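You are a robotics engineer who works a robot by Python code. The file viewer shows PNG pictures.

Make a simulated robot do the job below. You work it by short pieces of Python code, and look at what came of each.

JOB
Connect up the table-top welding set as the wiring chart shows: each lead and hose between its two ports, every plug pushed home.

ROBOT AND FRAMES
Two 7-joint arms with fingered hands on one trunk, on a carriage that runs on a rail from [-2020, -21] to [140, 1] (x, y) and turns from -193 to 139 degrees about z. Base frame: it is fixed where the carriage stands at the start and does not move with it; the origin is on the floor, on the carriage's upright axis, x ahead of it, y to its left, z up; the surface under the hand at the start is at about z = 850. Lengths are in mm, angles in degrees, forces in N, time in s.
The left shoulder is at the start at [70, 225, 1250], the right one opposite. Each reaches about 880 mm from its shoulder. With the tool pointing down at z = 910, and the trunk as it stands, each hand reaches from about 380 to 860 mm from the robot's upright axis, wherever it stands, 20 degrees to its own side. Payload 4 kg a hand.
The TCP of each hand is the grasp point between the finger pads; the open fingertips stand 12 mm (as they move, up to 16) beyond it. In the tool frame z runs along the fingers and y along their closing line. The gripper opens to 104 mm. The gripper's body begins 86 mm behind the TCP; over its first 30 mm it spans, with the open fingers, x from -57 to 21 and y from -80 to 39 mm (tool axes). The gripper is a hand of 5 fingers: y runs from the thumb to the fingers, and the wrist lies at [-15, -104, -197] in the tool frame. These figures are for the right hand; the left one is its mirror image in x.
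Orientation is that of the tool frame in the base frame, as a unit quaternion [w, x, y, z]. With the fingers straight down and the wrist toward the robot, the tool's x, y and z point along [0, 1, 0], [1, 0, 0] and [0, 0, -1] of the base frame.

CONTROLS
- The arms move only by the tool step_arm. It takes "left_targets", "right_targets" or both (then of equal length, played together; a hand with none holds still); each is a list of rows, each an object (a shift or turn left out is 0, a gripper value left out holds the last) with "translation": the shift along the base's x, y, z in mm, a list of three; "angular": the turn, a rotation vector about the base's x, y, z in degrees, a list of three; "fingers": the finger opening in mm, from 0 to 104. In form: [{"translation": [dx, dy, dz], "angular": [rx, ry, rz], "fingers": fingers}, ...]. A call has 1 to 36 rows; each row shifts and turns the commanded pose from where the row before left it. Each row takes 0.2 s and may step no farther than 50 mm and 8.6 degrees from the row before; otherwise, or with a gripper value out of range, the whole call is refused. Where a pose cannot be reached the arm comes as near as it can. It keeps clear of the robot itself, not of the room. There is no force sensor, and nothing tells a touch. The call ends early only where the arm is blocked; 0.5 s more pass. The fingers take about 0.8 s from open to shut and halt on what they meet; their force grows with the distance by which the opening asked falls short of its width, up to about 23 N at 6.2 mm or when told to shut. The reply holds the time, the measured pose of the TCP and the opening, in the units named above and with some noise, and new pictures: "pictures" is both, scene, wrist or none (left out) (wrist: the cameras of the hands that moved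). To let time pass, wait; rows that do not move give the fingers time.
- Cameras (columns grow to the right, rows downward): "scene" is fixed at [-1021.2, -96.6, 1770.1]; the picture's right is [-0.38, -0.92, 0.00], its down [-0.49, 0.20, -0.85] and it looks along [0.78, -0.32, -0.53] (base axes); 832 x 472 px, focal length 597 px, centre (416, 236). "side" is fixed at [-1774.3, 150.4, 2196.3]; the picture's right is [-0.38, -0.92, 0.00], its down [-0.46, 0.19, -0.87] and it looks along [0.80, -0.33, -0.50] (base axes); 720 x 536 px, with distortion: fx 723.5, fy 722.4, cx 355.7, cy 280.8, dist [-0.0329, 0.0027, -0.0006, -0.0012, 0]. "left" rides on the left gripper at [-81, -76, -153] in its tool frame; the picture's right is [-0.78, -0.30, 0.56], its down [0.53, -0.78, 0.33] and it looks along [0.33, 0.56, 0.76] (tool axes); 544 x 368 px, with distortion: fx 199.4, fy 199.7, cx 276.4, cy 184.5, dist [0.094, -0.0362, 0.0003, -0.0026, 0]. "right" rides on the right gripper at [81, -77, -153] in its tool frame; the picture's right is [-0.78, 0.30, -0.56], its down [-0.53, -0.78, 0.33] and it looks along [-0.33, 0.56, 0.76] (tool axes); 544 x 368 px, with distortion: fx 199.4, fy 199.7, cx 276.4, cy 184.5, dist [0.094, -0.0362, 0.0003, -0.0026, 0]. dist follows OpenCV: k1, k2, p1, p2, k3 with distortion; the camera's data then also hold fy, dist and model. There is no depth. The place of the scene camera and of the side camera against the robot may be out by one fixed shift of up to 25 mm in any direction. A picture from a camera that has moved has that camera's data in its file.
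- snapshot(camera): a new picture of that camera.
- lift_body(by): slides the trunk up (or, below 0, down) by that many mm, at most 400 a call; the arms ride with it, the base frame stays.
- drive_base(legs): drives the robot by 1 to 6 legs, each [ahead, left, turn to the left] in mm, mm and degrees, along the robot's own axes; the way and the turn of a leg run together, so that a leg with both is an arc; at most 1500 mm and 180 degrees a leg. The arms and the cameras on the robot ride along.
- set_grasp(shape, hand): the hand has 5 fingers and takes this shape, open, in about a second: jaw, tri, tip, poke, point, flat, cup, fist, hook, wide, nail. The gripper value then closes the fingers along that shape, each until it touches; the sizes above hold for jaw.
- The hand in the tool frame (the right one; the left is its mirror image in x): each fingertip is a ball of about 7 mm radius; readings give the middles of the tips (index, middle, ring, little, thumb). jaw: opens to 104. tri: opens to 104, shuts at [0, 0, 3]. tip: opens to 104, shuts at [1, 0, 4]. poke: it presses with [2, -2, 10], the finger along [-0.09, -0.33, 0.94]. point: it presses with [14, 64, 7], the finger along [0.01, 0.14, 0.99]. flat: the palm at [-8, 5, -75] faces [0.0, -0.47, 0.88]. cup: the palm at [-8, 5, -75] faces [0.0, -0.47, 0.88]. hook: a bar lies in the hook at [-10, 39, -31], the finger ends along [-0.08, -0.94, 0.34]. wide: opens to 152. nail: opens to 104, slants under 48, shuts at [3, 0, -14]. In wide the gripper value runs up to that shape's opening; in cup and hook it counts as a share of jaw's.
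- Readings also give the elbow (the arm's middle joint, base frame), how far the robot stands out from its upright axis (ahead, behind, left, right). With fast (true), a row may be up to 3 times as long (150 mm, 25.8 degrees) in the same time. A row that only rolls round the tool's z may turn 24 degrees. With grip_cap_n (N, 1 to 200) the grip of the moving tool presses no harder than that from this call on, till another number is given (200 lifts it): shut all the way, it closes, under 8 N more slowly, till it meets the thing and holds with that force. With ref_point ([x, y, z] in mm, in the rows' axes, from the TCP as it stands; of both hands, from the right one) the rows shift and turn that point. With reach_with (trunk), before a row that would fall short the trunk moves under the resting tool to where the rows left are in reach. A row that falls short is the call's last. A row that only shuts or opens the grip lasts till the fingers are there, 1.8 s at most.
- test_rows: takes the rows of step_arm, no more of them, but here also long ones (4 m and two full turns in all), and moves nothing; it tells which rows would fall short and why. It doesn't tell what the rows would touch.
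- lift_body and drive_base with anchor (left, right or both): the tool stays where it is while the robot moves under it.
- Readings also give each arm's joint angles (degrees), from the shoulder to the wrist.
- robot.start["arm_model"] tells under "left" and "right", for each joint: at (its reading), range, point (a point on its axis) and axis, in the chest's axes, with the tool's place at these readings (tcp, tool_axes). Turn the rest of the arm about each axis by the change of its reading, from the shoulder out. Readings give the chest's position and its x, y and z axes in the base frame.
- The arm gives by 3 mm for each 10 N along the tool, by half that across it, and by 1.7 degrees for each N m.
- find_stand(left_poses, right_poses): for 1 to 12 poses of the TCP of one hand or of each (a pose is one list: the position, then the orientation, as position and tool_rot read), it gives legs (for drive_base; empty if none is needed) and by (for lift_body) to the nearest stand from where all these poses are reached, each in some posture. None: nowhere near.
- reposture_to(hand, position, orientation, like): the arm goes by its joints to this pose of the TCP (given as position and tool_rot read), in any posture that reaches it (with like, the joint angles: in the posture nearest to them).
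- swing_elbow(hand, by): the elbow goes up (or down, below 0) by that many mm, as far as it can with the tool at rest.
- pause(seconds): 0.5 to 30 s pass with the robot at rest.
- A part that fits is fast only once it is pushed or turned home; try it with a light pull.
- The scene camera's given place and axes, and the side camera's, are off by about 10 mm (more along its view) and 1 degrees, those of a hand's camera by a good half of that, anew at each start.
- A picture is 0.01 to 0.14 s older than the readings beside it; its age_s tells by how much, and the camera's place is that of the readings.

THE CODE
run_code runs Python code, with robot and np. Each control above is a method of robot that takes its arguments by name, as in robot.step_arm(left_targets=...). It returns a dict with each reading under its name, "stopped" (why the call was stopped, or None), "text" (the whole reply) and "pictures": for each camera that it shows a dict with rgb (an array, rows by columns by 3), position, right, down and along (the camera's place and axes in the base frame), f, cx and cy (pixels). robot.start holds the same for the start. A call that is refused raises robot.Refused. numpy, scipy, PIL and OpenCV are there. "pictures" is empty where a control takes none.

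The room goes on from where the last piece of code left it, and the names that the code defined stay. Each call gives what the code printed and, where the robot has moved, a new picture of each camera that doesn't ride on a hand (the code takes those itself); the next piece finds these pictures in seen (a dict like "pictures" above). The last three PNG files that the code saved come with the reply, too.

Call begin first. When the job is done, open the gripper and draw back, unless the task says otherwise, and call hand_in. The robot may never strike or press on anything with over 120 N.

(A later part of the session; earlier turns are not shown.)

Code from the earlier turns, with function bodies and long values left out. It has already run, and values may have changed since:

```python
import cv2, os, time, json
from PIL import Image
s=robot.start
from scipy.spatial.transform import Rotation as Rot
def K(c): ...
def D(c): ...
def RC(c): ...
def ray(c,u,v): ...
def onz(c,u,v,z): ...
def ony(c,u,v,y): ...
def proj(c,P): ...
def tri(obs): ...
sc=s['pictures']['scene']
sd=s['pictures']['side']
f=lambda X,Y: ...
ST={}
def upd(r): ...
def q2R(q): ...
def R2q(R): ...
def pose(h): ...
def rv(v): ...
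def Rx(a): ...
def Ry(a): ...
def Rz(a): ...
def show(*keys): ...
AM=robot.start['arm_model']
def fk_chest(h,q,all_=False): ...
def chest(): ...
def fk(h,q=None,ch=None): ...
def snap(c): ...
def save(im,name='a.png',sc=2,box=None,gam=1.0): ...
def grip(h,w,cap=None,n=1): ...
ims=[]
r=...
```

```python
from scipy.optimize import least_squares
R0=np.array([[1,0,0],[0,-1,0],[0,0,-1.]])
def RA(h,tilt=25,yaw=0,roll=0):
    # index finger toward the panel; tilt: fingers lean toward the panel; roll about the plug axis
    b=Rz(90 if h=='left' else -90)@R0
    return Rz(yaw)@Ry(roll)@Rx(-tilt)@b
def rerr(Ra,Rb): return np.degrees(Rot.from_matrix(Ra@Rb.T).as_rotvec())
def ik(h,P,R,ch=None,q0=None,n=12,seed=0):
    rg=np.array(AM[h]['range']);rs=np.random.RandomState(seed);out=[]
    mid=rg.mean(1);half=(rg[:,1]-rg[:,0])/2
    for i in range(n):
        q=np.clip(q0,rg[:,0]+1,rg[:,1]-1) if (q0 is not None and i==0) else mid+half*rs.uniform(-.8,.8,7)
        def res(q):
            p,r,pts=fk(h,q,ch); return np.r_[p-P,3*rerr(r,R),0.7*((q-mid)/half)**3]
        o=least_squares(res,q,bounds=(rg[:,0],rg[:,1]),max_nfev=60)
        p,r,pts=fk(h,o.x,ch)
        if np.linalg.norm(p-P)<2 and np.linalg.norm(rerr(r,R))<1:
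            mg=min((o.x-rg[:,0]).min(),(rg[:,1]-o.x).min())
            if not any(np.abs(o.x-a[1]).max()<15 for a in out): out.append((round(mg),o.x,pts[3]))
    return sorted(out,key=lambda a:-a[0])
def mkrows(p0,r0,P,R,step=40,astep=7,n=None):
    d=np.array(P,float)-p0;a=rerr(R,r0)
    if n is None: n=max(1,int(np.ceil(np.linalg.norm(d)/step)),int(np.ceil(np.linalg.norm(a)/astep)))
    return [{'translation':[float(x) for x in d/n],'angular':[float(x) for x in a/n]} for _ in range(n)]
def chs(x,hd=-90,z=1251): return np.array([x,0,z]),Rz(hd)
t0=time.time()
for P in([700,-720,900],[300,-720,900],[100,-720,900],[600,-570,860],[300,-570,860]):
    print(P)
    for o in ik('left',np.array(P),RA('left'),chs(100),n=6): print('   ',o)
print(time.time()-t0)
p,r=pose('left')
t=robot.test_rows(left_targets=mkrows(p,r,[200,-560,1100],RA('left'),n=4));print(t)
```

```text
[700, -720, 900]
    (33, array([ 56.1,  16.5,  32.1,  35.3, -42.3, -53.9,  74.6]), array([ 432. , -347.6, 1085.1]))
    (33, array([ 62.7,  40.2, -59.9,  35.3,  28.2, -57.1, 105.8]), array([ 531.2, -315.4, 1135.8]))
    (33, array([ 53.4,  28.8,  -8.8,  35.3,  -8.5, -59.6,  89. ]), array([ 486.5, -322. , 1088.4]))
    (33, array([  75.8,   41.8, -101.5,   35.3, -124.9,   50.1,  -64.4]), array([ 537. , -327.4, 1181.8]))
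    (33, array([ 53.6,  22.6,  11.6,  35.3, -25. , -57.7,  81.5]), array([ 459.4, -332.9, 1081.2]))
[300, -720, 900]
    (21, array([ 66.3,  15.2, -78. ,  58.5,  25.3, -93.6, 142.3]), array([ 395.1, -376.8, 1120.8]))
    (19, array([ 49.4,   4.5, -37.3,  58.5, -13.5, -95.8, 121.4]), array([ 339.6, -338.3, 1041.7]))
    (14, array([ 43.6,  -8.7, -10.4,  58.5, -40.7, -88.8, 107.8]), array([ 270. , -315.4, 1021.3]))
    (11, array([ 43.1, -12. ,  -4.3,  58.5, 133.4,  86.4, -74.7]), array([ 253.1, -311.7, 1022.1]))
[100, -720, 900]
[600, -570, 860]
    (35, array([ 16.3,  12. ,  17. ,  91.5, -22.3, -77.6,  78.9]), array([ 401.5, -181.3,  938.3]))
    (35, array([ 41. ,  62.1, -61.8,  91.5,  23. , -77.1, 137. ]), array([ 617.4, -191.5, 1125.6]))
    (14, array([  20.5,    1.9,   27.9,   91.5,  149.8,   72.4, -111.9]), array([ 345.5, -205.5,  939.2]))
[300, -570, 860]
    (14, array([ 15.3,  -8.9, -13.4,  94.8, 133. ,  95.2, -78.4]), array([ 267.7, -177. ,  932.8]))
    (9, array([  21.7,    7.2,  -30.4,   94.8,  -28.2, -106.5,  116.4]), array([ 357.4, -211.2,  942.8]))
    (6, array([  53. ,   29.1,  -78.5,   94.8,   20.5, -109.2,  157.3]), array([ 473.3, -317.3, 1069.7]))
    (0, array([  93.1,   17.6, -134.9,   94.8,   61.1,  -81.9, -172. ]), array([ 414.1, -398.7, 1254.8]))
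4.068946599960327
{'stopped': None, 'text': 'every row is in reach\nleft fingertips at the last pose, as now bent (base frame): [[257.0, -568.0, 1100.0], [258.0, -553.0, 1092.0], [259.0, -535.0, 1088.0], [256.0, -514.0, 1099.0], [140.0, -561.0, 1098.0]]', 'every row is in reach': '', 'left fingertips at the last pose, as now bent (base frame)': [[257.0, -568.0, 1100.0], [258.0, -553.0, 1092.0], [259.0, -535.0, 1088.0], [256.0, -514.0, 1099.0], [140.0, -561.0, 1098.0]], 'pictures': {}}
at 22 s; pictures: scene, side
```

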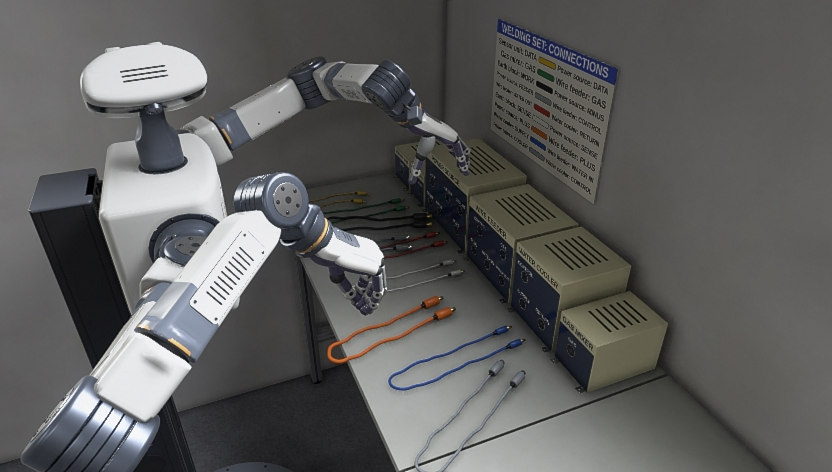

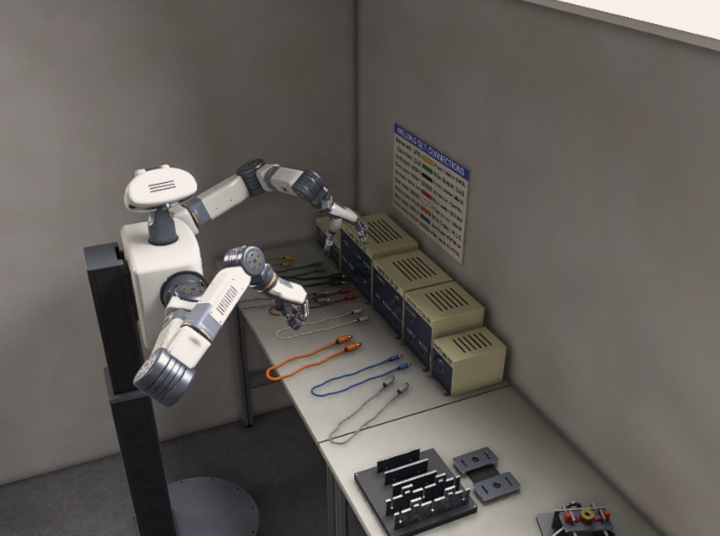

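```python
CMD={}
def sync(h): CMD[h]=pose(h)
def play(h,rows,**kw):
    r=None
    for i in range(0,len(rows),36):
        r=upd(robot.step_arm(**{h+'_targets':rows[i:i+36]},**kw))
        if r['stopped']: print('STOPPED',h,r['stopped']); sync(h); return False
    return True
def move(h,P=None,R=None,w=None,step=40,astep=7,n=None,quiet=True,test=True,**kw):
    p0,r0=CMD[h]
    P=p0 if P is None else np.array(P,float); R=r0 if R is None else R
    rows=mkrows(p0,r0,P,R,step,astep,n)
    if test:
        t=robot.test_rows(**{h+'_targets':rows[:36]})
        if not t['text'].startswith('every row is in reach'):
            print('NOT IN REACH',h,t['text']); return False
    if w is not None: rows[0]['fingers']=float(w)
    ok=play(h,rows,**kw)
    p,r=pose(h)
    if ok: CMD[h]=(P,R)
    e=p-P;ea=rerr(r,R)
    if not quiet or np.linalg.norm(e)>3 or np.linalg.norm(ea)>1.5: print(h,'at',p,'err',e,ea,'elbow',ST[h+'_elbow'])
    return ok
def rel(h,d,**kw): return move(h,CMD[h][0]+np.array(d,float),**kw)
LOG=[]
def look(h):
    c=snap(h); c['hand']=h; c['tcp']=pose(h) if h in('left','right') else None; c['cmd']=CMD.get(h); c['tips']=ST.get(h+'_fingertips'); LOG.append(c); c['id']=len(LOG)-1; return c
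def ortho(c,o,ex,ey,W,H,s):
    # plane picture: pixel (i,j) -> o+ex*i/s+ey*j/s
    i,j=np.meshgrid(np.arange(int(W*s))/s,np.arange(int(H*s))/s)
    P=np.array(o,float)+i[...,None]*np.array(ex,float)+j[...,None]*np.array(ey,float)
    q=(P-c['position'])@RC(c); z=np.maximum(q[...,2],1e-3); x=q[...,0]/z;y=q[...,1]/z
    k=D(c);r2=x*x+y*y;f=1+k[0]*r2+k[1]*r2*r2
    xd=x*f+2*k[2]*x*y+k[3]*(r2+2*x*x);yd=y*f+k[2]*(r2+2*y*y)+2*k[3]*x*y
    u=c['f']*xd+c['cx'];v=c.get('fy',c['f'])*yd+c['cy'];bad=(q[...,2]<5)|(r2>3.2);u[bad]=-10
    return cv2.remap(c['rgb'],u.astype(np.float32),v.astype(np.float32),cv2.INTER_CUBIC)
def panel(c,x0,x1,z0=840,z1=1080,y=-750,s=3): return ortho(c,[x1,y,z1],[-1,0,0],[0,0,-1],x1-x0,z1-z0,s)
def top(c,x0,x1,y0=-780,y1=-280,z=856,s=2): return ortho(c,[x1,y0,z],[-1,0,0],[0,1,0],x1-x0,y1-y0,s)
upd(robot.set_grasp(shape='tri',hand='left'));grip('left',20)
upd(robot.set_grasp(shape='tri',hand='right'));grip('right',20)
sync('left');sync('right')
move('left',[100,-560,1150],Rx(-15)@R0,quiet=False)
move('left',[100,-620,1000],Rx(-30)@R0,quiet=False)
c=look('left');save(c,'a.png',2)
save(panel(c,-250,200),'b.png',1,gam=.7)
show()
print(c['position'],pose('left')[1].T@(c['position']-pose('left')[0]))
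```

```text
left at [ 101.9 -560.5 1148.9] err [ 1.9 -0.5 -1.1] [ 0.1 -0.5 -0.1] elbow [430.9, -341.8, 1290.4]
left at [  97.8 -622.7 1002.2] err [-2.2 -2.7  2.2] [ 0.1 -0.3  0.1] elbow [413.8, -354.3, 1200.2]
t 32.0
stopped None
robot x, y, heading [1.2, -2.2, -90.9]
chest position [-0.1, -0.4, 1251.6]
left_position [97.8, -622.7, 1002.2]
left_tool_rot [0.258, 0.966, 0.0, 0.003]
left_width 20.1
left_joint angles [80.2, 38.0, -102.0, 113.1, 6.2, -74.8, 97.9]
left_elbow [413.8, -354.3, 1200.2]
right_position [-350.1, -284.5, 1225.8]
right_tool_rot [0.0, 1.0, -0.009, 0.0]
right_width 17.9
right_joint angles [77.4, 111.9, -32.1, 143.1, -71.9, 83.0, -141.1]
right_elbow [-543.8, 52.3, 1295.7]
[  14.9 -478.9 1097.7] [ -82.1  -76.9 -155. ]
at 32 s; pictures: scene, side, a.png, b.png
```

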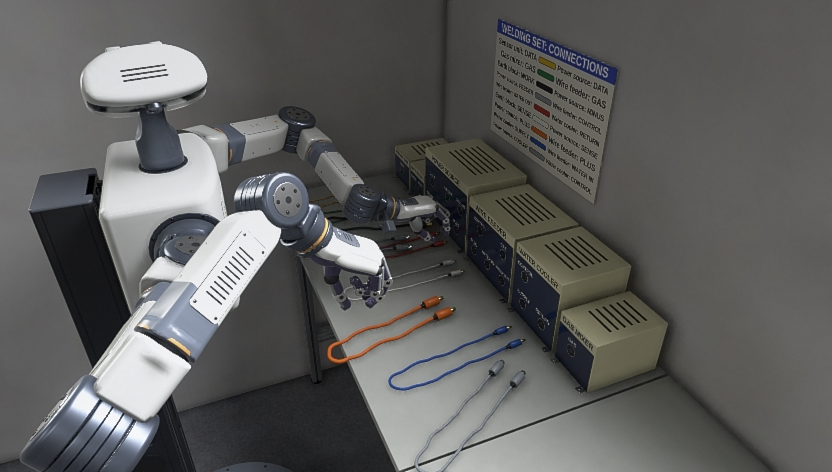

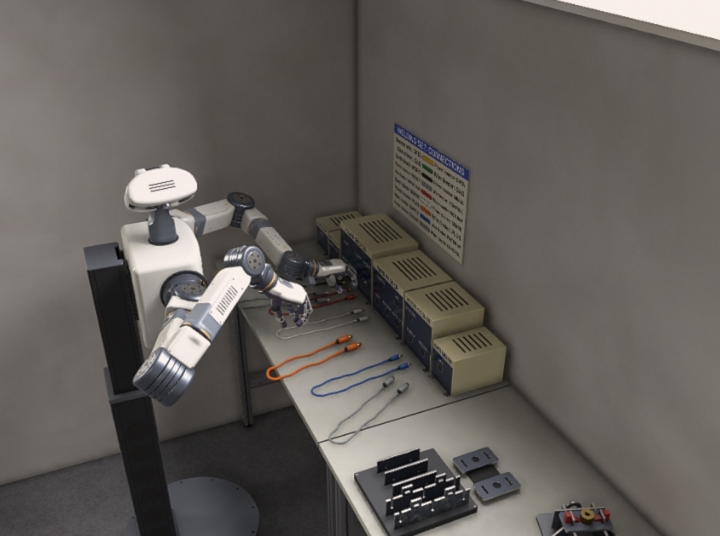

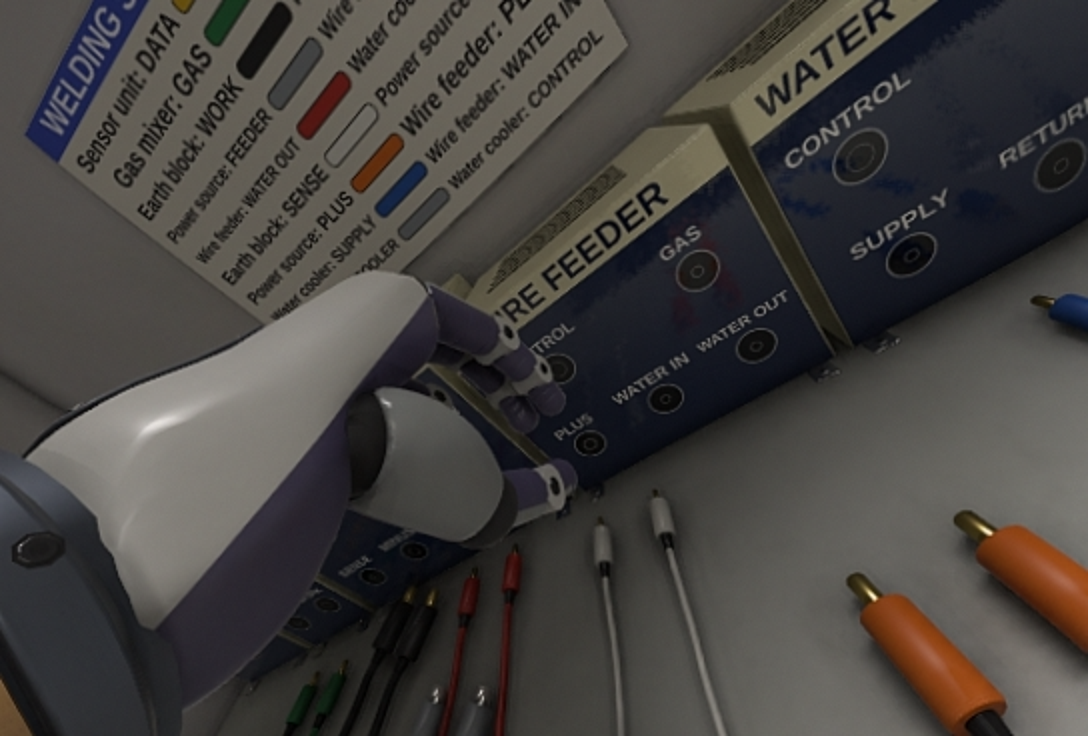

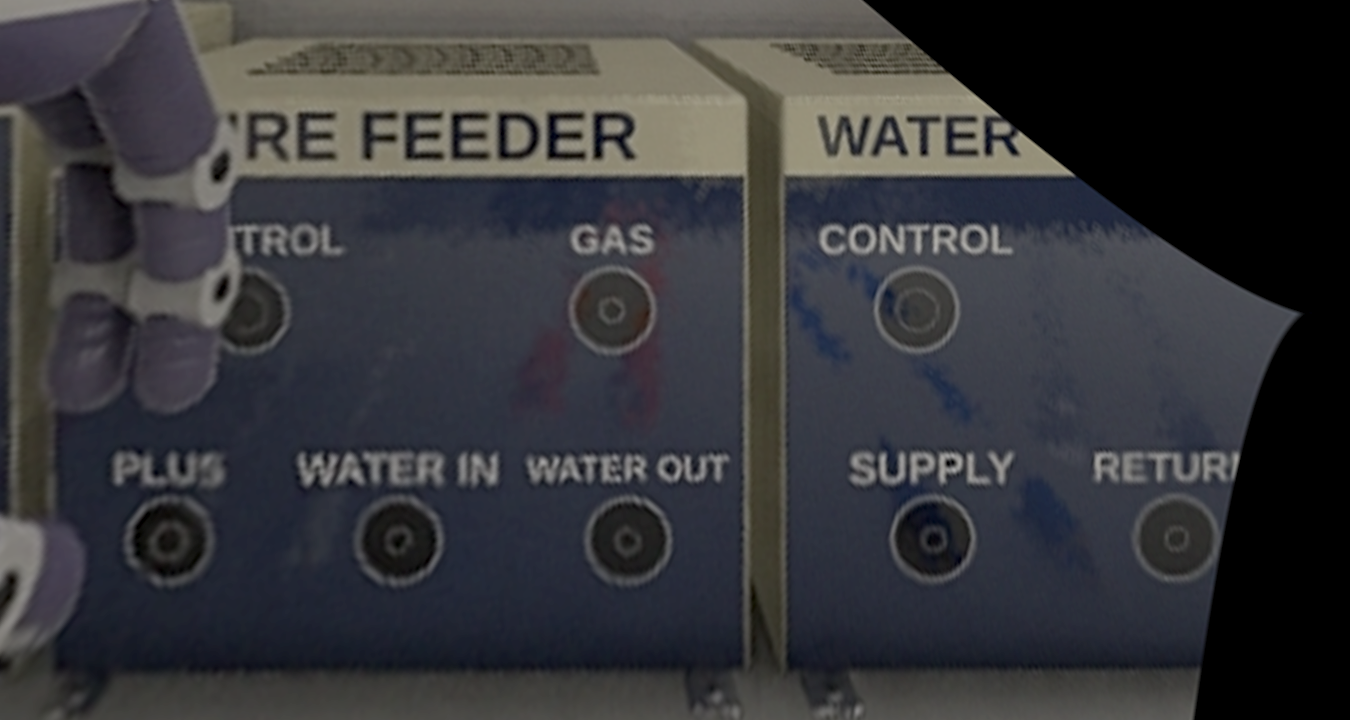

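```python
upd(robot.pause(seconds=0.5));print(pose('left')[0]-CMD['left'][0])
ims=[]
for P,R in [([250,-610,1010],Rx(-30)@R0),([400,-610,1010],Rz(10)@Rx(-30)@R0),([550,-600,1010],Rz(15)@Rx(-30)@R0),([650,-580,1010],Rz(30)@Rx(-30)@R0)]:
    if not move('left',P,R): break
    upd(robot.pause(seconds=0.5))
    c=look('left');print(c['id'],pose('left')[0]-CMD['left'][0],ST['left_elbow'])
    ims.append(c)
save(np.vstack([np.hstack([ims[0]['rgb'],ims[1]['rgb']]),np.hstack([ims[2]['rgb'],ims[3]['rgb']])]),'a.png',1.3,gam=.7)
save(np.vstack([panel(ims[2],180,800,z1=1100,s=2),panel(ims[3],180,800,z1=1100,s=2)]),'b.png',1,gam=.7)
```

```text
[-1.7 -1.3  2.9]
left at [ 247.2 -610.7 1011.1] err [-2.8 -0.7  1.1] [ 0.1 -0.3  0.1] elbow [515.7, -248.2, 1221.7]
1 [-2.7 -0.6  1.1] [515.7, -248.2, 1221.7]
2 [-1.2 -1.  -0.1] [549.6, -171.4, 1236.8]
left at [ 547.4 -601.  1008.6] err [-2.6 -1.  -1.4] [ 0.3  0.1 -0.3] elbow [561.0, -119.9, 1239.5]
3 [-3.5 -1.7 -1.3] [561.0, -118.0, 1241.0]
left at [ 646.9 -578.9 1008.3] err [-3.1  1.1 -1.7] [ 0.2 -0.   0.2] elbow [563.1, -109.1, 1243.2]
4 [-3.1  1.1 -1.9] [563.1, -109.1, 1243.2]
at 41 s; pictures: scene, side, a.png, b.png
```

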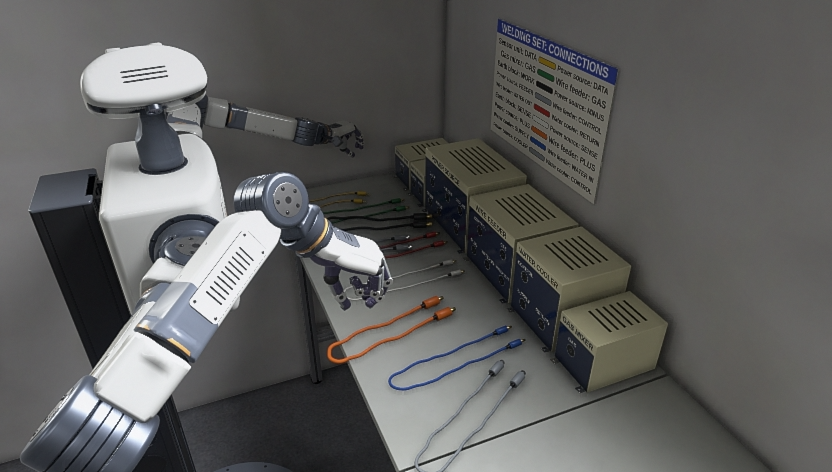

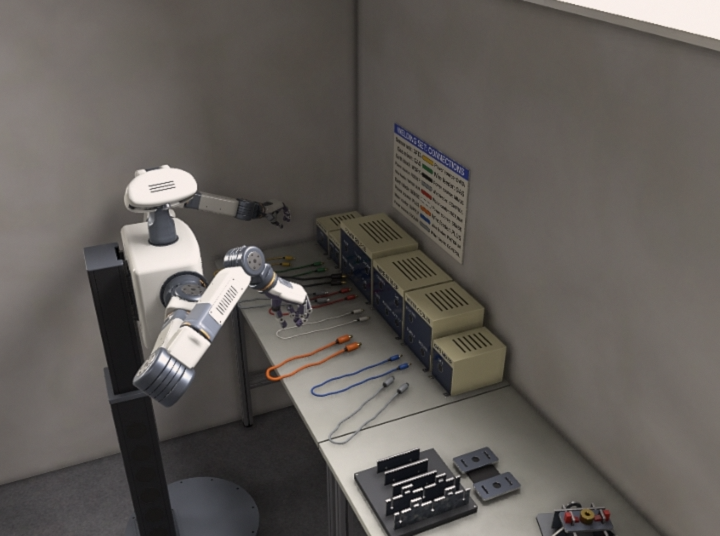

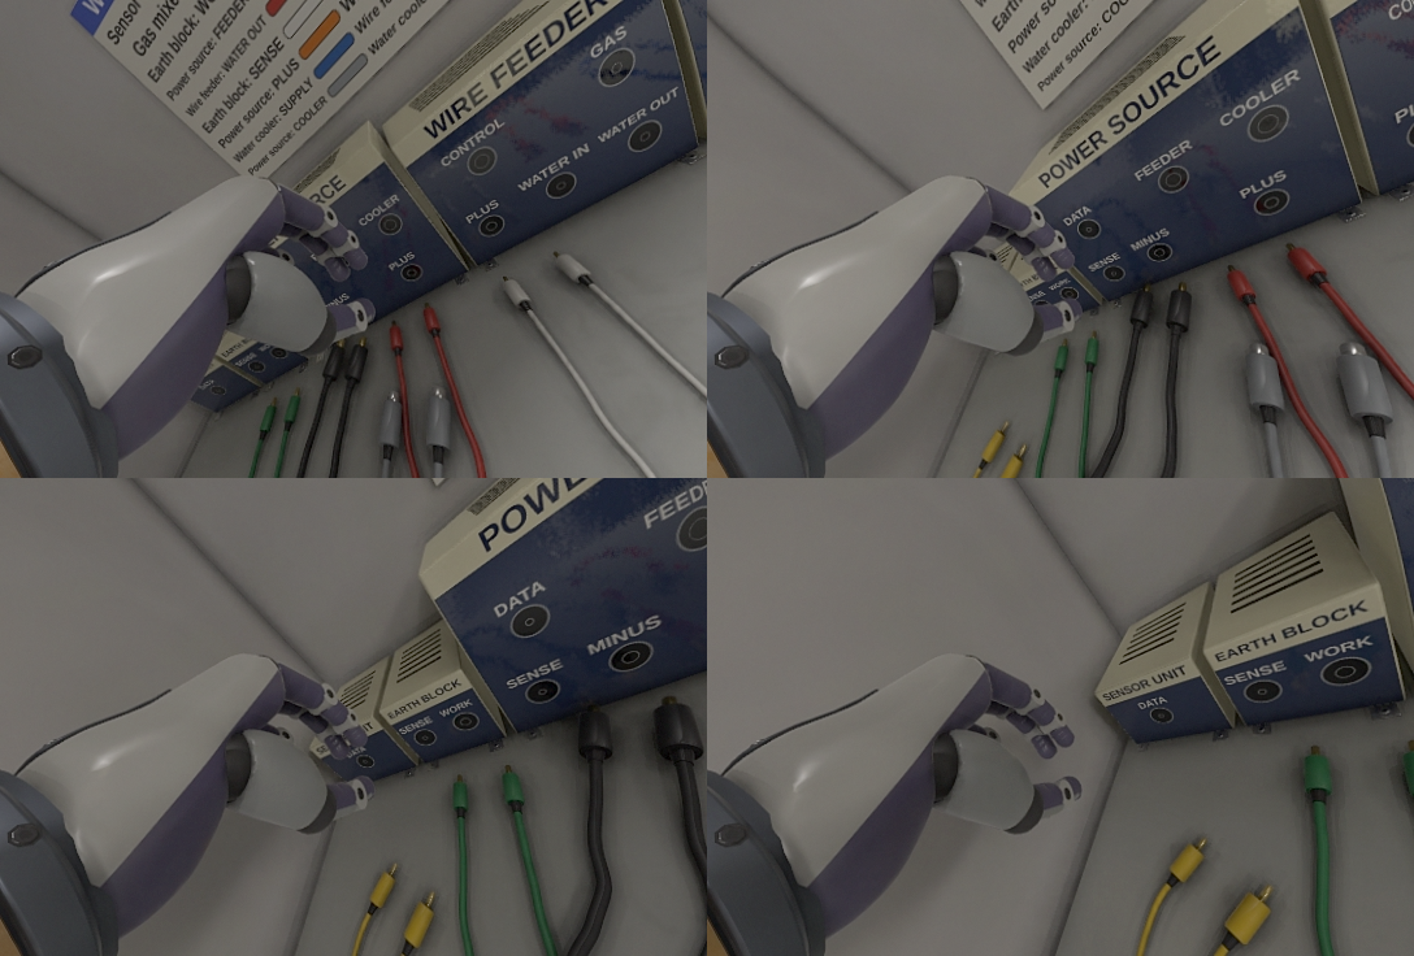

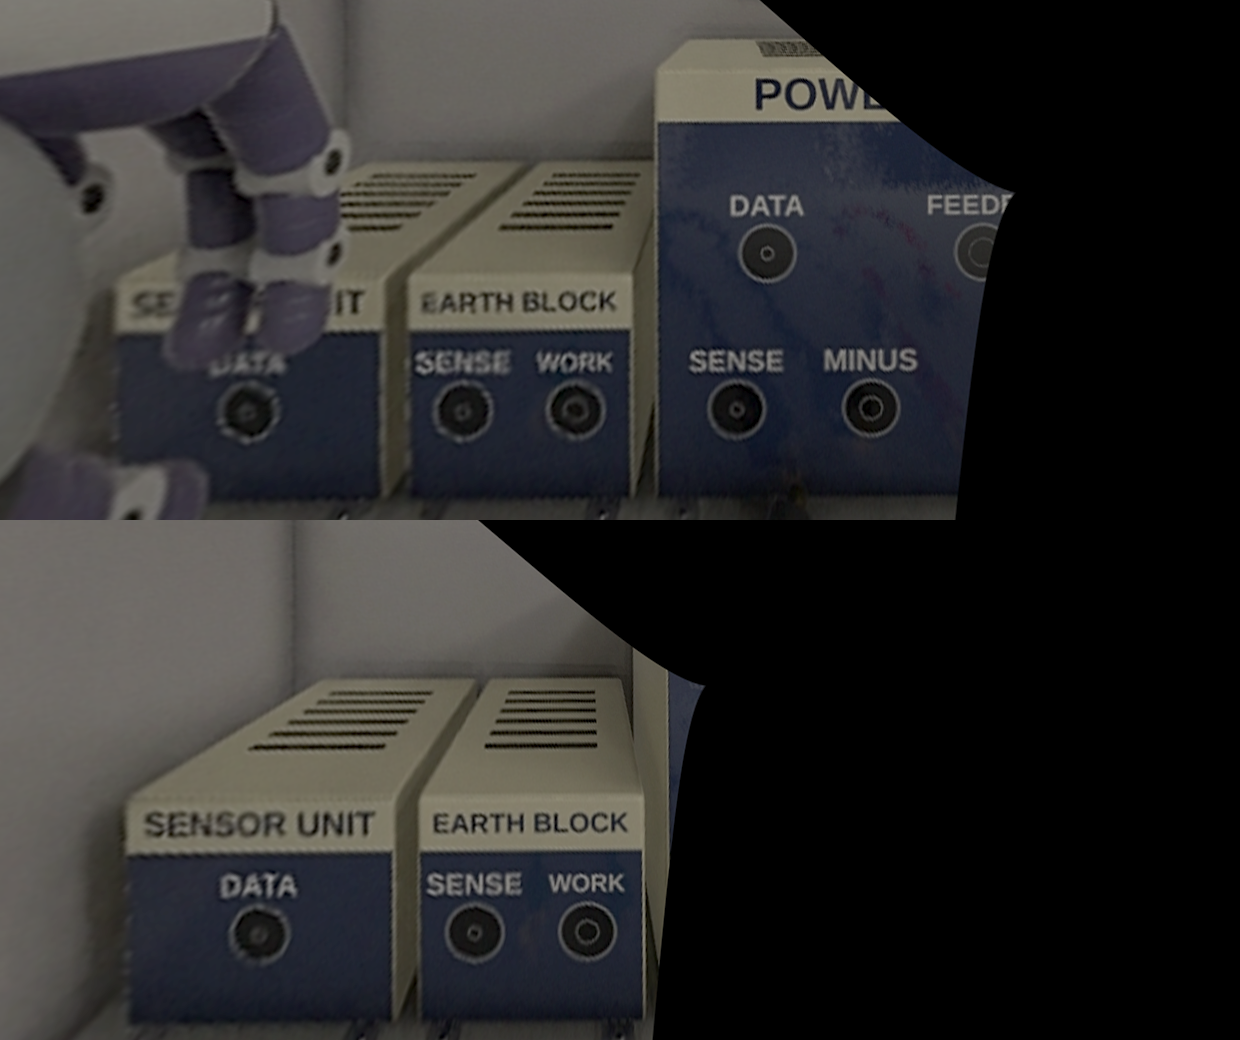

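```python
ims=[]
for P,R in [([600,-600,1000],RA('left',40,-30)),([560,-640,970],RA('left',35)),([450,-640,970],RA('left',25)),([350,-640,980],RA('left',50,-25)),([300,-640,990],Rx(-50)@R0),([200,-640,990],Rz(-30)@Rx(-40)@R0)]:
    if not move('left',P,R): break
    upd(robot.pause(seconds=0.5))
    c=look('left');print(c['id'],pose('left')[0]-CMD['left'][0],ST['left_elbow'],ST['left_joint angles'])
    ims.append(c)
def sheet(ims,n=2,name='a.png',sc=1.2,gam=.7):
    a=[i['rgb'] if isinstance(i,dict) else i for i in ims]
    while len(a)%n: a.append(np.zeros_like(a[0]))
    save(np.vstack([np.hstack(a[i:i+n]) for i in range(0,len(a),n)]),name,sc,gam=gam)
sheet(ims,3,sc=1)
```

```text
5 [-2.3 -0.9  0.7] [558.2, -121.5, 1236.5] [77.8, 86.0, -95.1, 85.4, 54.3, -27.1, 99.7]
6 [-2.2 -1.  -0.5] [531.0, -216.5, 1214.6] [75.2, 68.8, -91.8, 85.2, 34.0, -65.2, 139.2]
left at [ 448.4 -643.4  969.8] err [-1.6 -3.4 -0.2] [ 0.3 -0.1 -0.1] elbow [496.2, -271.5, 1210.9]
7 [-1.5 -3.5 -0.2] [496.2, -271.5, 1210.9] [79.1, 58.1, -92.4, 89.2, 40.4, -84.0, 138.2]
8 [-0.9  0.6 -0.8] [527.4, -226.1, 1193.9] [70.8, 66.7, -93.8, 108.7, 11.7, -60.3, 156.6]
9 [-0.1 -0.5  0.3] [520.0, -233.0, 1197.9] [73.6, 64.6, -108.5, 108.9, -36.6, -55.3, 122.5]
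10 [-1.   0.   0.3] [511.4, -257.2, 1214.4] [80.8, 61.6, -108.9, 103.5, -46.7, -19.4, 130.5]
at 55 s; pictures: scene, side, a.png
```

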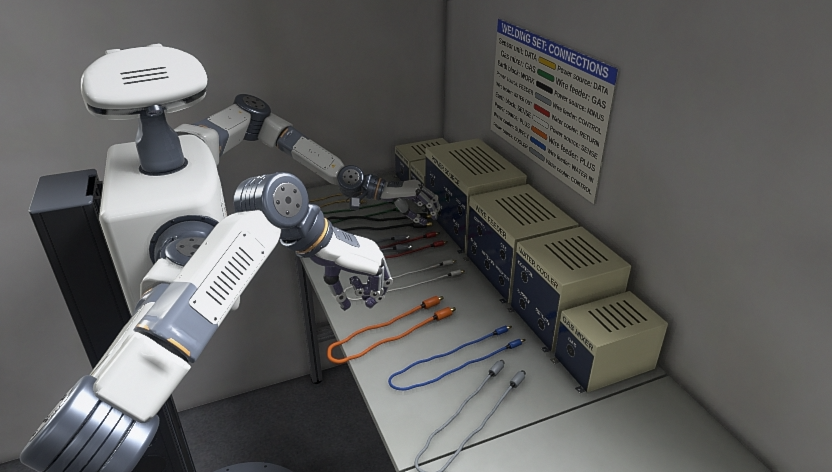

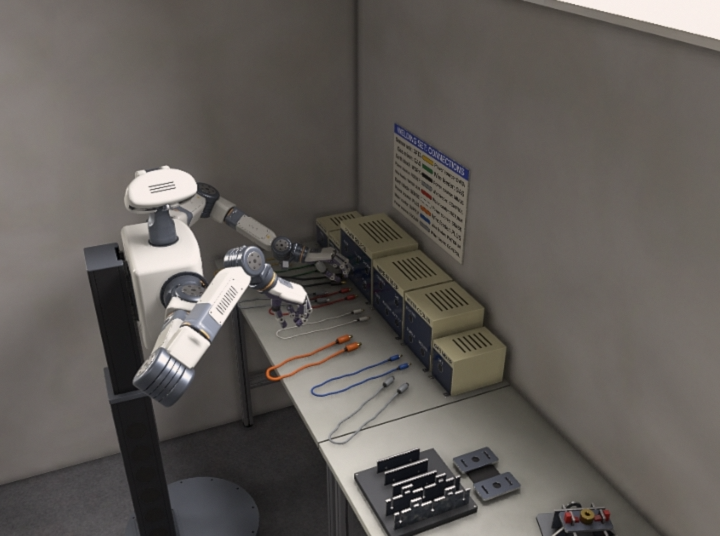

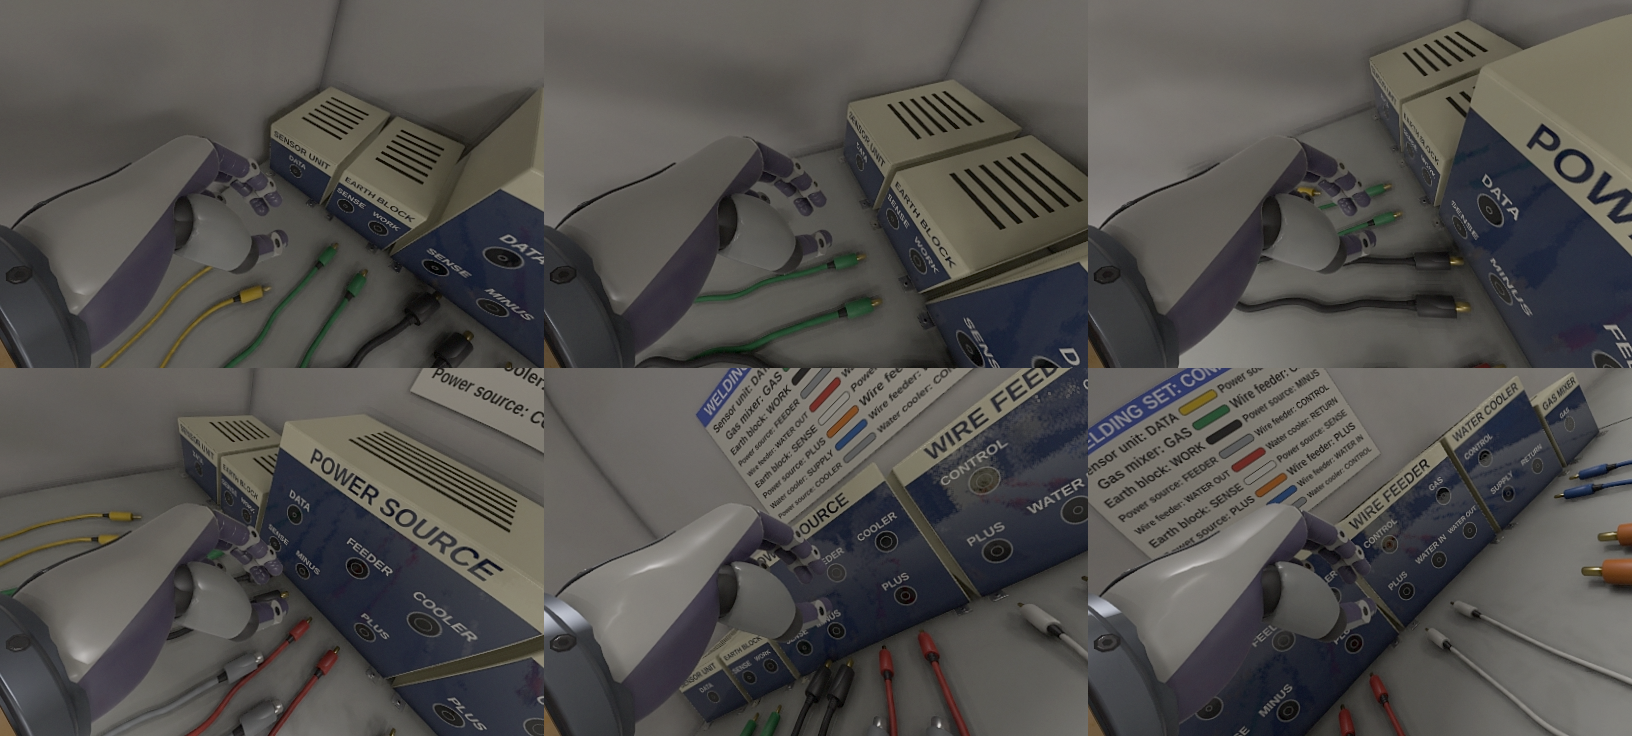

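```python
def tour(h,L):
    ims=[]
    for P,R in L:
        if not move(h,P,R): continue
        upd(robot.pause(seconds=0.5))
        c=look(h);print(c['id'],pose(h)[0]-CMD[h][0],ST[h+'_elbow'],ST[h+'_joint angles'])
        ims.append(c)
    return ims
ims=tour('left',[([0,-630,990],Rz(-20)@Rx(-40)@R0),([-130,-620,990],Rz(-25)@Rx(-35)@R0),([50,-620,1000],Rz(20)@Rx(-35)@R0)])
move('left',[450,-560,1100],RA('left',30))
ims+=tour('right',[([-330,-520,1120],Rx(-20)@R0),([-330,-620,1000],Rx(-35)@R0),([-250,-630,980],RA('right',40,20)),([-150,-630,990],Rx(-45)@R0),([0,-630,990],Rz(30)@Rx(-35)@R0),([120,-620,990],Rz(45)@Rx(-25)@R0)])
sheet(ims,3,sc=1)
```

```text
left at [  -4.5 -629.1  991.3] err [-4.5  0.9  1.3] [ 0.1 -0.3  0. ] elbow [368.2, -379.8, 1203.7]
11 [-4.3  1.2  1.1] [368.2, -379.8, 1203.7] [84.0, 29.2, -113.3, 106.4, -11.4, -59.5, 109.4]
left at [-132.7 -620.8  991.7] err [-2.7 -0.8  1.7] [ 0.  -0.2  0.1] elbow [260.6, -409.0, 1211.3]
12 [-1.  -0.5  2.4] [261.5, -410.0, 1211.8] [84.8, 10.9, -110.5, 94.5, 1.7, -58.2, 103.7]
13 [ 1.3 -1.3 -0.9] [303.0, -402.0, 1195.4] [81.9, 17.8, -106.2, 102.3, 10.9, -101.7, 111.5]
right at [-329.5 -517.1 1116.8] err [ 0.5  2.9 -3.2] [ 0.1  0.1 -0.2] elbow [-563.1, -123.4, 1216.9]
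14 [ 0.5  2.7 -3.2] [-563.1, -123.4, 1216.9] [54.7, 80.8, -47.7, 131.0, -133.6, 61.7, -124.4]
15 [ 2.3 -0.2  1.7] [-428.7, -136.6, 980.0] [11.7, 36.7, -7.0, 112.3, -163.8, 46.6, -155.5]
NOT IN REACH right right hand would fall short: row 1, 2, 3, 4, 5, 6, 7, 8, 9, 10, 11 (row 1: joint 5, 7 at its end (1 is at the shoulder); short by 3.0 mm and 3.0 degrees; another posture of the arm reaches the last pose; with reach_with the robot looks for a place from which the rows are in reach)
right fingertips at the last pose, as now bent (base frame): [[-263.0, -645.0, 983.0], [-267.0, -632.0, 972.0], [-262.0, -577.0, 1007.0], [-266.0, -563.0, 1004.0], [-232.0, -626.0, 978.0]]
NOT IN REACH right right hand would fall short: row 1, 2, 3, 4, 5 (row 1: joint 5, 7 at its end (1 is at the shoulder); short by 16.0 mm and 1.0 degrees; another posture of the arm reaches the last pose; with reach_with the robot looks for a place from which the rows are in reach)
right fingertips at the last pose, as now bent (base frame): [[-141.0, -645.0, 1000.0], [-159.0, -645.0, 1000.0], [-175.0, -586.0, 1024.0], [-187.0, -581.0, 1028.0], [-150.0, -620.0, 976.0]]
NOT IN REACH right right hand would fall short: row 8 (row 8: joint 5, 7 at its end (1 is at the shoulder); short by 40.0 mm and 3.0 degrees; another posture of the arm reaches the last pose; with reach_with the robot looks for a place from which the rows are in reach)
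right fingertips at the last pose, as now bent (base frame): [[16.0, -640.0, 997.0], [0.0, -649.0, 997.0], [-40.0, -610.0, 1031.0], [-53.0, -612.0, 1037.0], [-6.0, -619.0, 978.0]]
right at [ 119.3 -616.4  990.4] err [-0.7  3.6  0.4] [-0.1 -0.1 -0.2] elbow [-293.0, -349.6, 1073.2]
16 [-0.6  3.6  0.2] [-293.0, -349.6, 1073.2] [57.2, 13.7, -67.1, 89.3, -147.9, 44.0, -151.8]
at 75 s; pictures: scene, side, a.png
```

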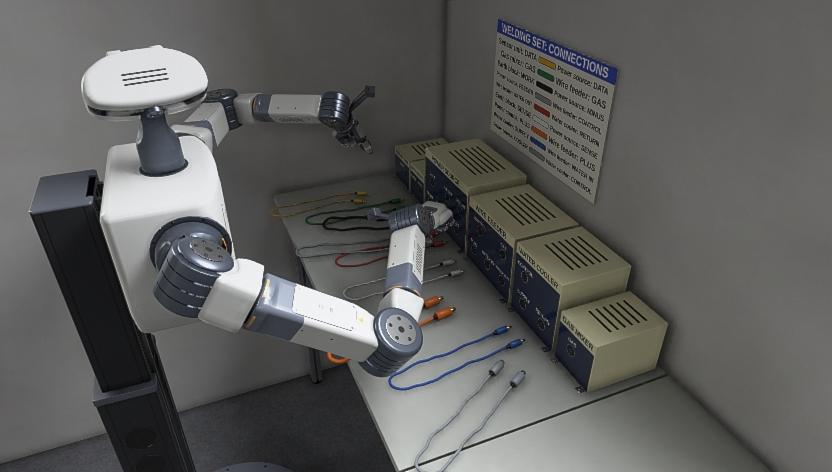

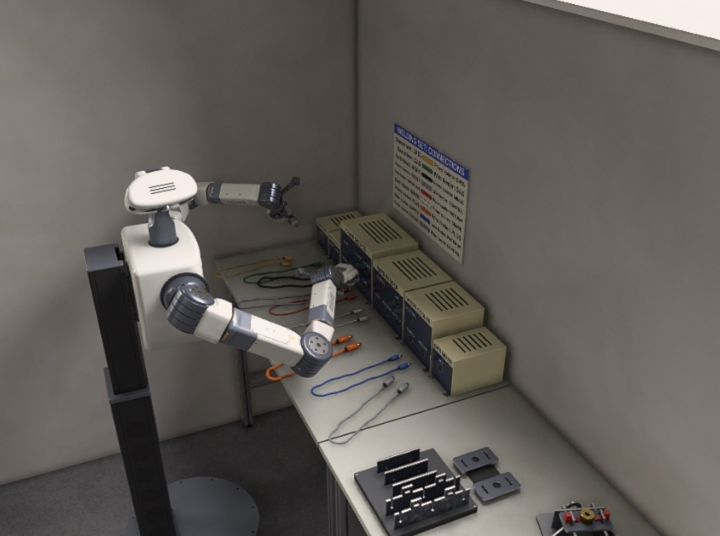

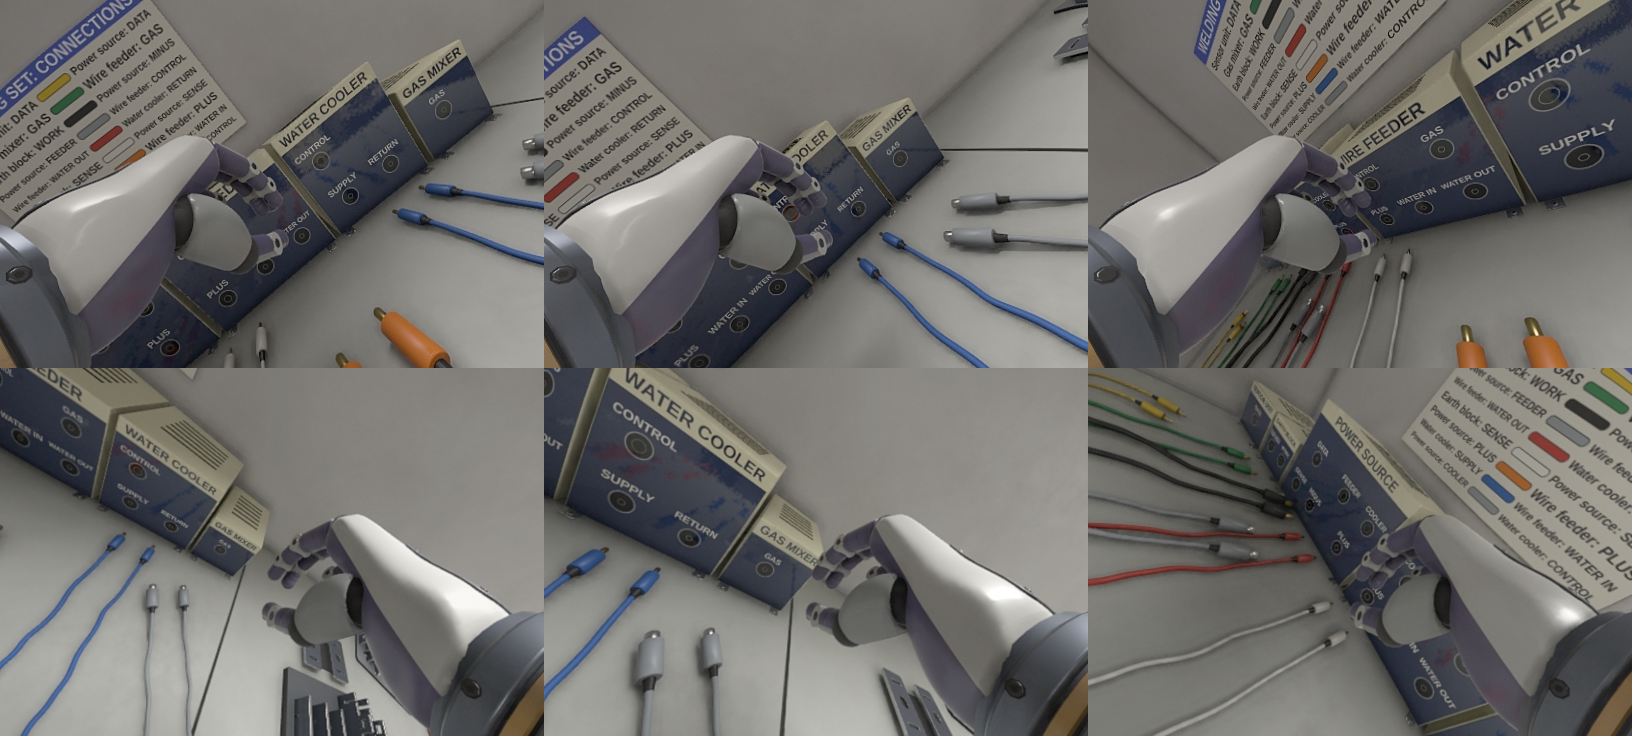

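```python
move('right',[-150,-480,1230],Rz(30)@Rx(-10)@R0,quiet=False)
print(ST['right_joint angles'])
for o in ik('right',np.array([-150,-480,1230.]),Rz(30)@Rx(-10)@R0,n=14): print(o)
```

```text
right at [-144.4 -481.1 1228.4] err [ 5.6 -1.1 -1.6] [-0.1 -0.2  0.1] elbow [-475.8, -296.0, 1221.7]
[79.5, 48.7, -44.6, 124.6, -105.2, 88.5, -142.7]
(19, array([ 108.8,   58.8,  -79.4,  124.6,  -95.7,   68.7, -139.5]), array([-510.3, -241.8, 1311.8]))
(19, array([104.3,  58.3, -74.1, 124.6,  83.2, -71.3,  40.2]), array([-508.9, -248.2, 1299.6]))
(19, array([ 73.7,  44.6, -35.9, 124.6,  72.4, -95.2,  35. ]), array([-461.3, -306.1, 1191.4]))
(19, array([  90.4,   54.8,  -57.6,  124.6, -100.5,   80. , -141.2]), array([-498.4, -270.1, 1258.5]))
(18, array([ -26. ,  129.2,   46.7,  124.6,  -82. ,   40.5, -140.2]), array([-482.3, -172.6, 1443.7]))
at 78 s; pictures: scene, side
```

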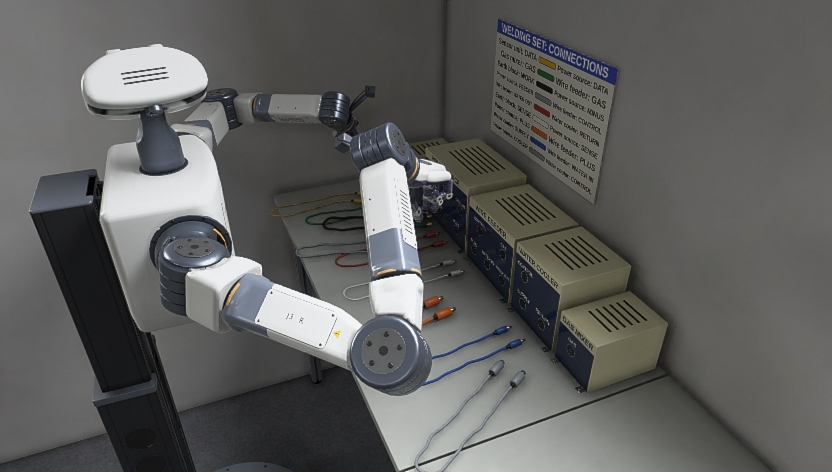

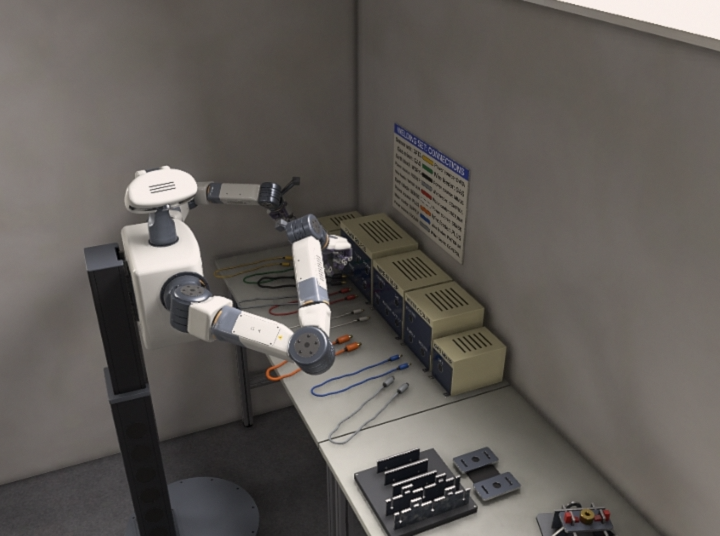

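```python
def repost(h,P,R,like=None):
    kw=dict(hand=h,position=[float(x) for x in P],orientation=R2q(R))
    if like is not None: kw['like']=[float(x) for x in like]
    r=upd(robot.reposture_to(**kw)); sync(h); print(r['stopped'],pose(h)[0],ST[h+'_joint angles'],ST[h+'_elbow'])
repost('right',[-150,-480,1230],Rz(30)@Rx(-10)@R0,[104.3,58.3,-74.1,124.6,83.2,-71.3,40.2])
ims=tour('right',[([-150,-630,990],Rx(-45)@R0),([-250,-630,980],RA('right',40,30)),([0,-630,990],Rz(30)@Rx(-35)@R0),([100,-630,990],Rz(10)@Rx(-35)@R0),([-50,-620,980],Rz(70)@Rx(-20)@R0)])
sheet(ims,3,sc=1)
```

```text
None [-150.  -479.7 1229.1] [100.2, 57.9, -70.0, 124.9, 82.1, -72.9, 40.2] [-507.3, -252.4, 1288.6]
right at [-149.  -628.2  992.4] err [1.  1.8 2.4] [-0.2  0.3 -0.1] elbow [-450.4, -282.5, 1110.5]
17 [1.1 1.5 2.6] [-450.4, -282.5, 1110.5] [58.8, 43.6, -86.4, 112.2, -22.4, -67.9, 95.1]
18 [ 0.1 -1.1 -0.6] [-470.6, -251.6, 1095.5] [49.7, 47.9, -60.8, 109.7, 15.0, -79.8, 128.3]
19 [-0.8  0.3  1.2] [-399.9, -334.3, 1136.7] [68.3, 33.3, -89.3, 103.0, -0.3, -40.4, 78.6]
right at [ 100.2 -628.6  992.7] err [0.2 1.4 2.7] [-0.3  0.2 -0.1] elbow [-262.4, -371.2, 1102.1]
20 [0.3 1.6 2.5] [-262.4, -371.2, 1102.1] [64.8, 8.4, -86.9, 92.0, -6.1, -72.8, 84.1]
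21 [-1.  -0.3 -0.3] [-351.1, -370.1, 1329.9] [108.7, 22.5, -144.8, 81.9, 38.6, 27.0, 62.6]
at 97 s; pictures: scene, side, a.png
```

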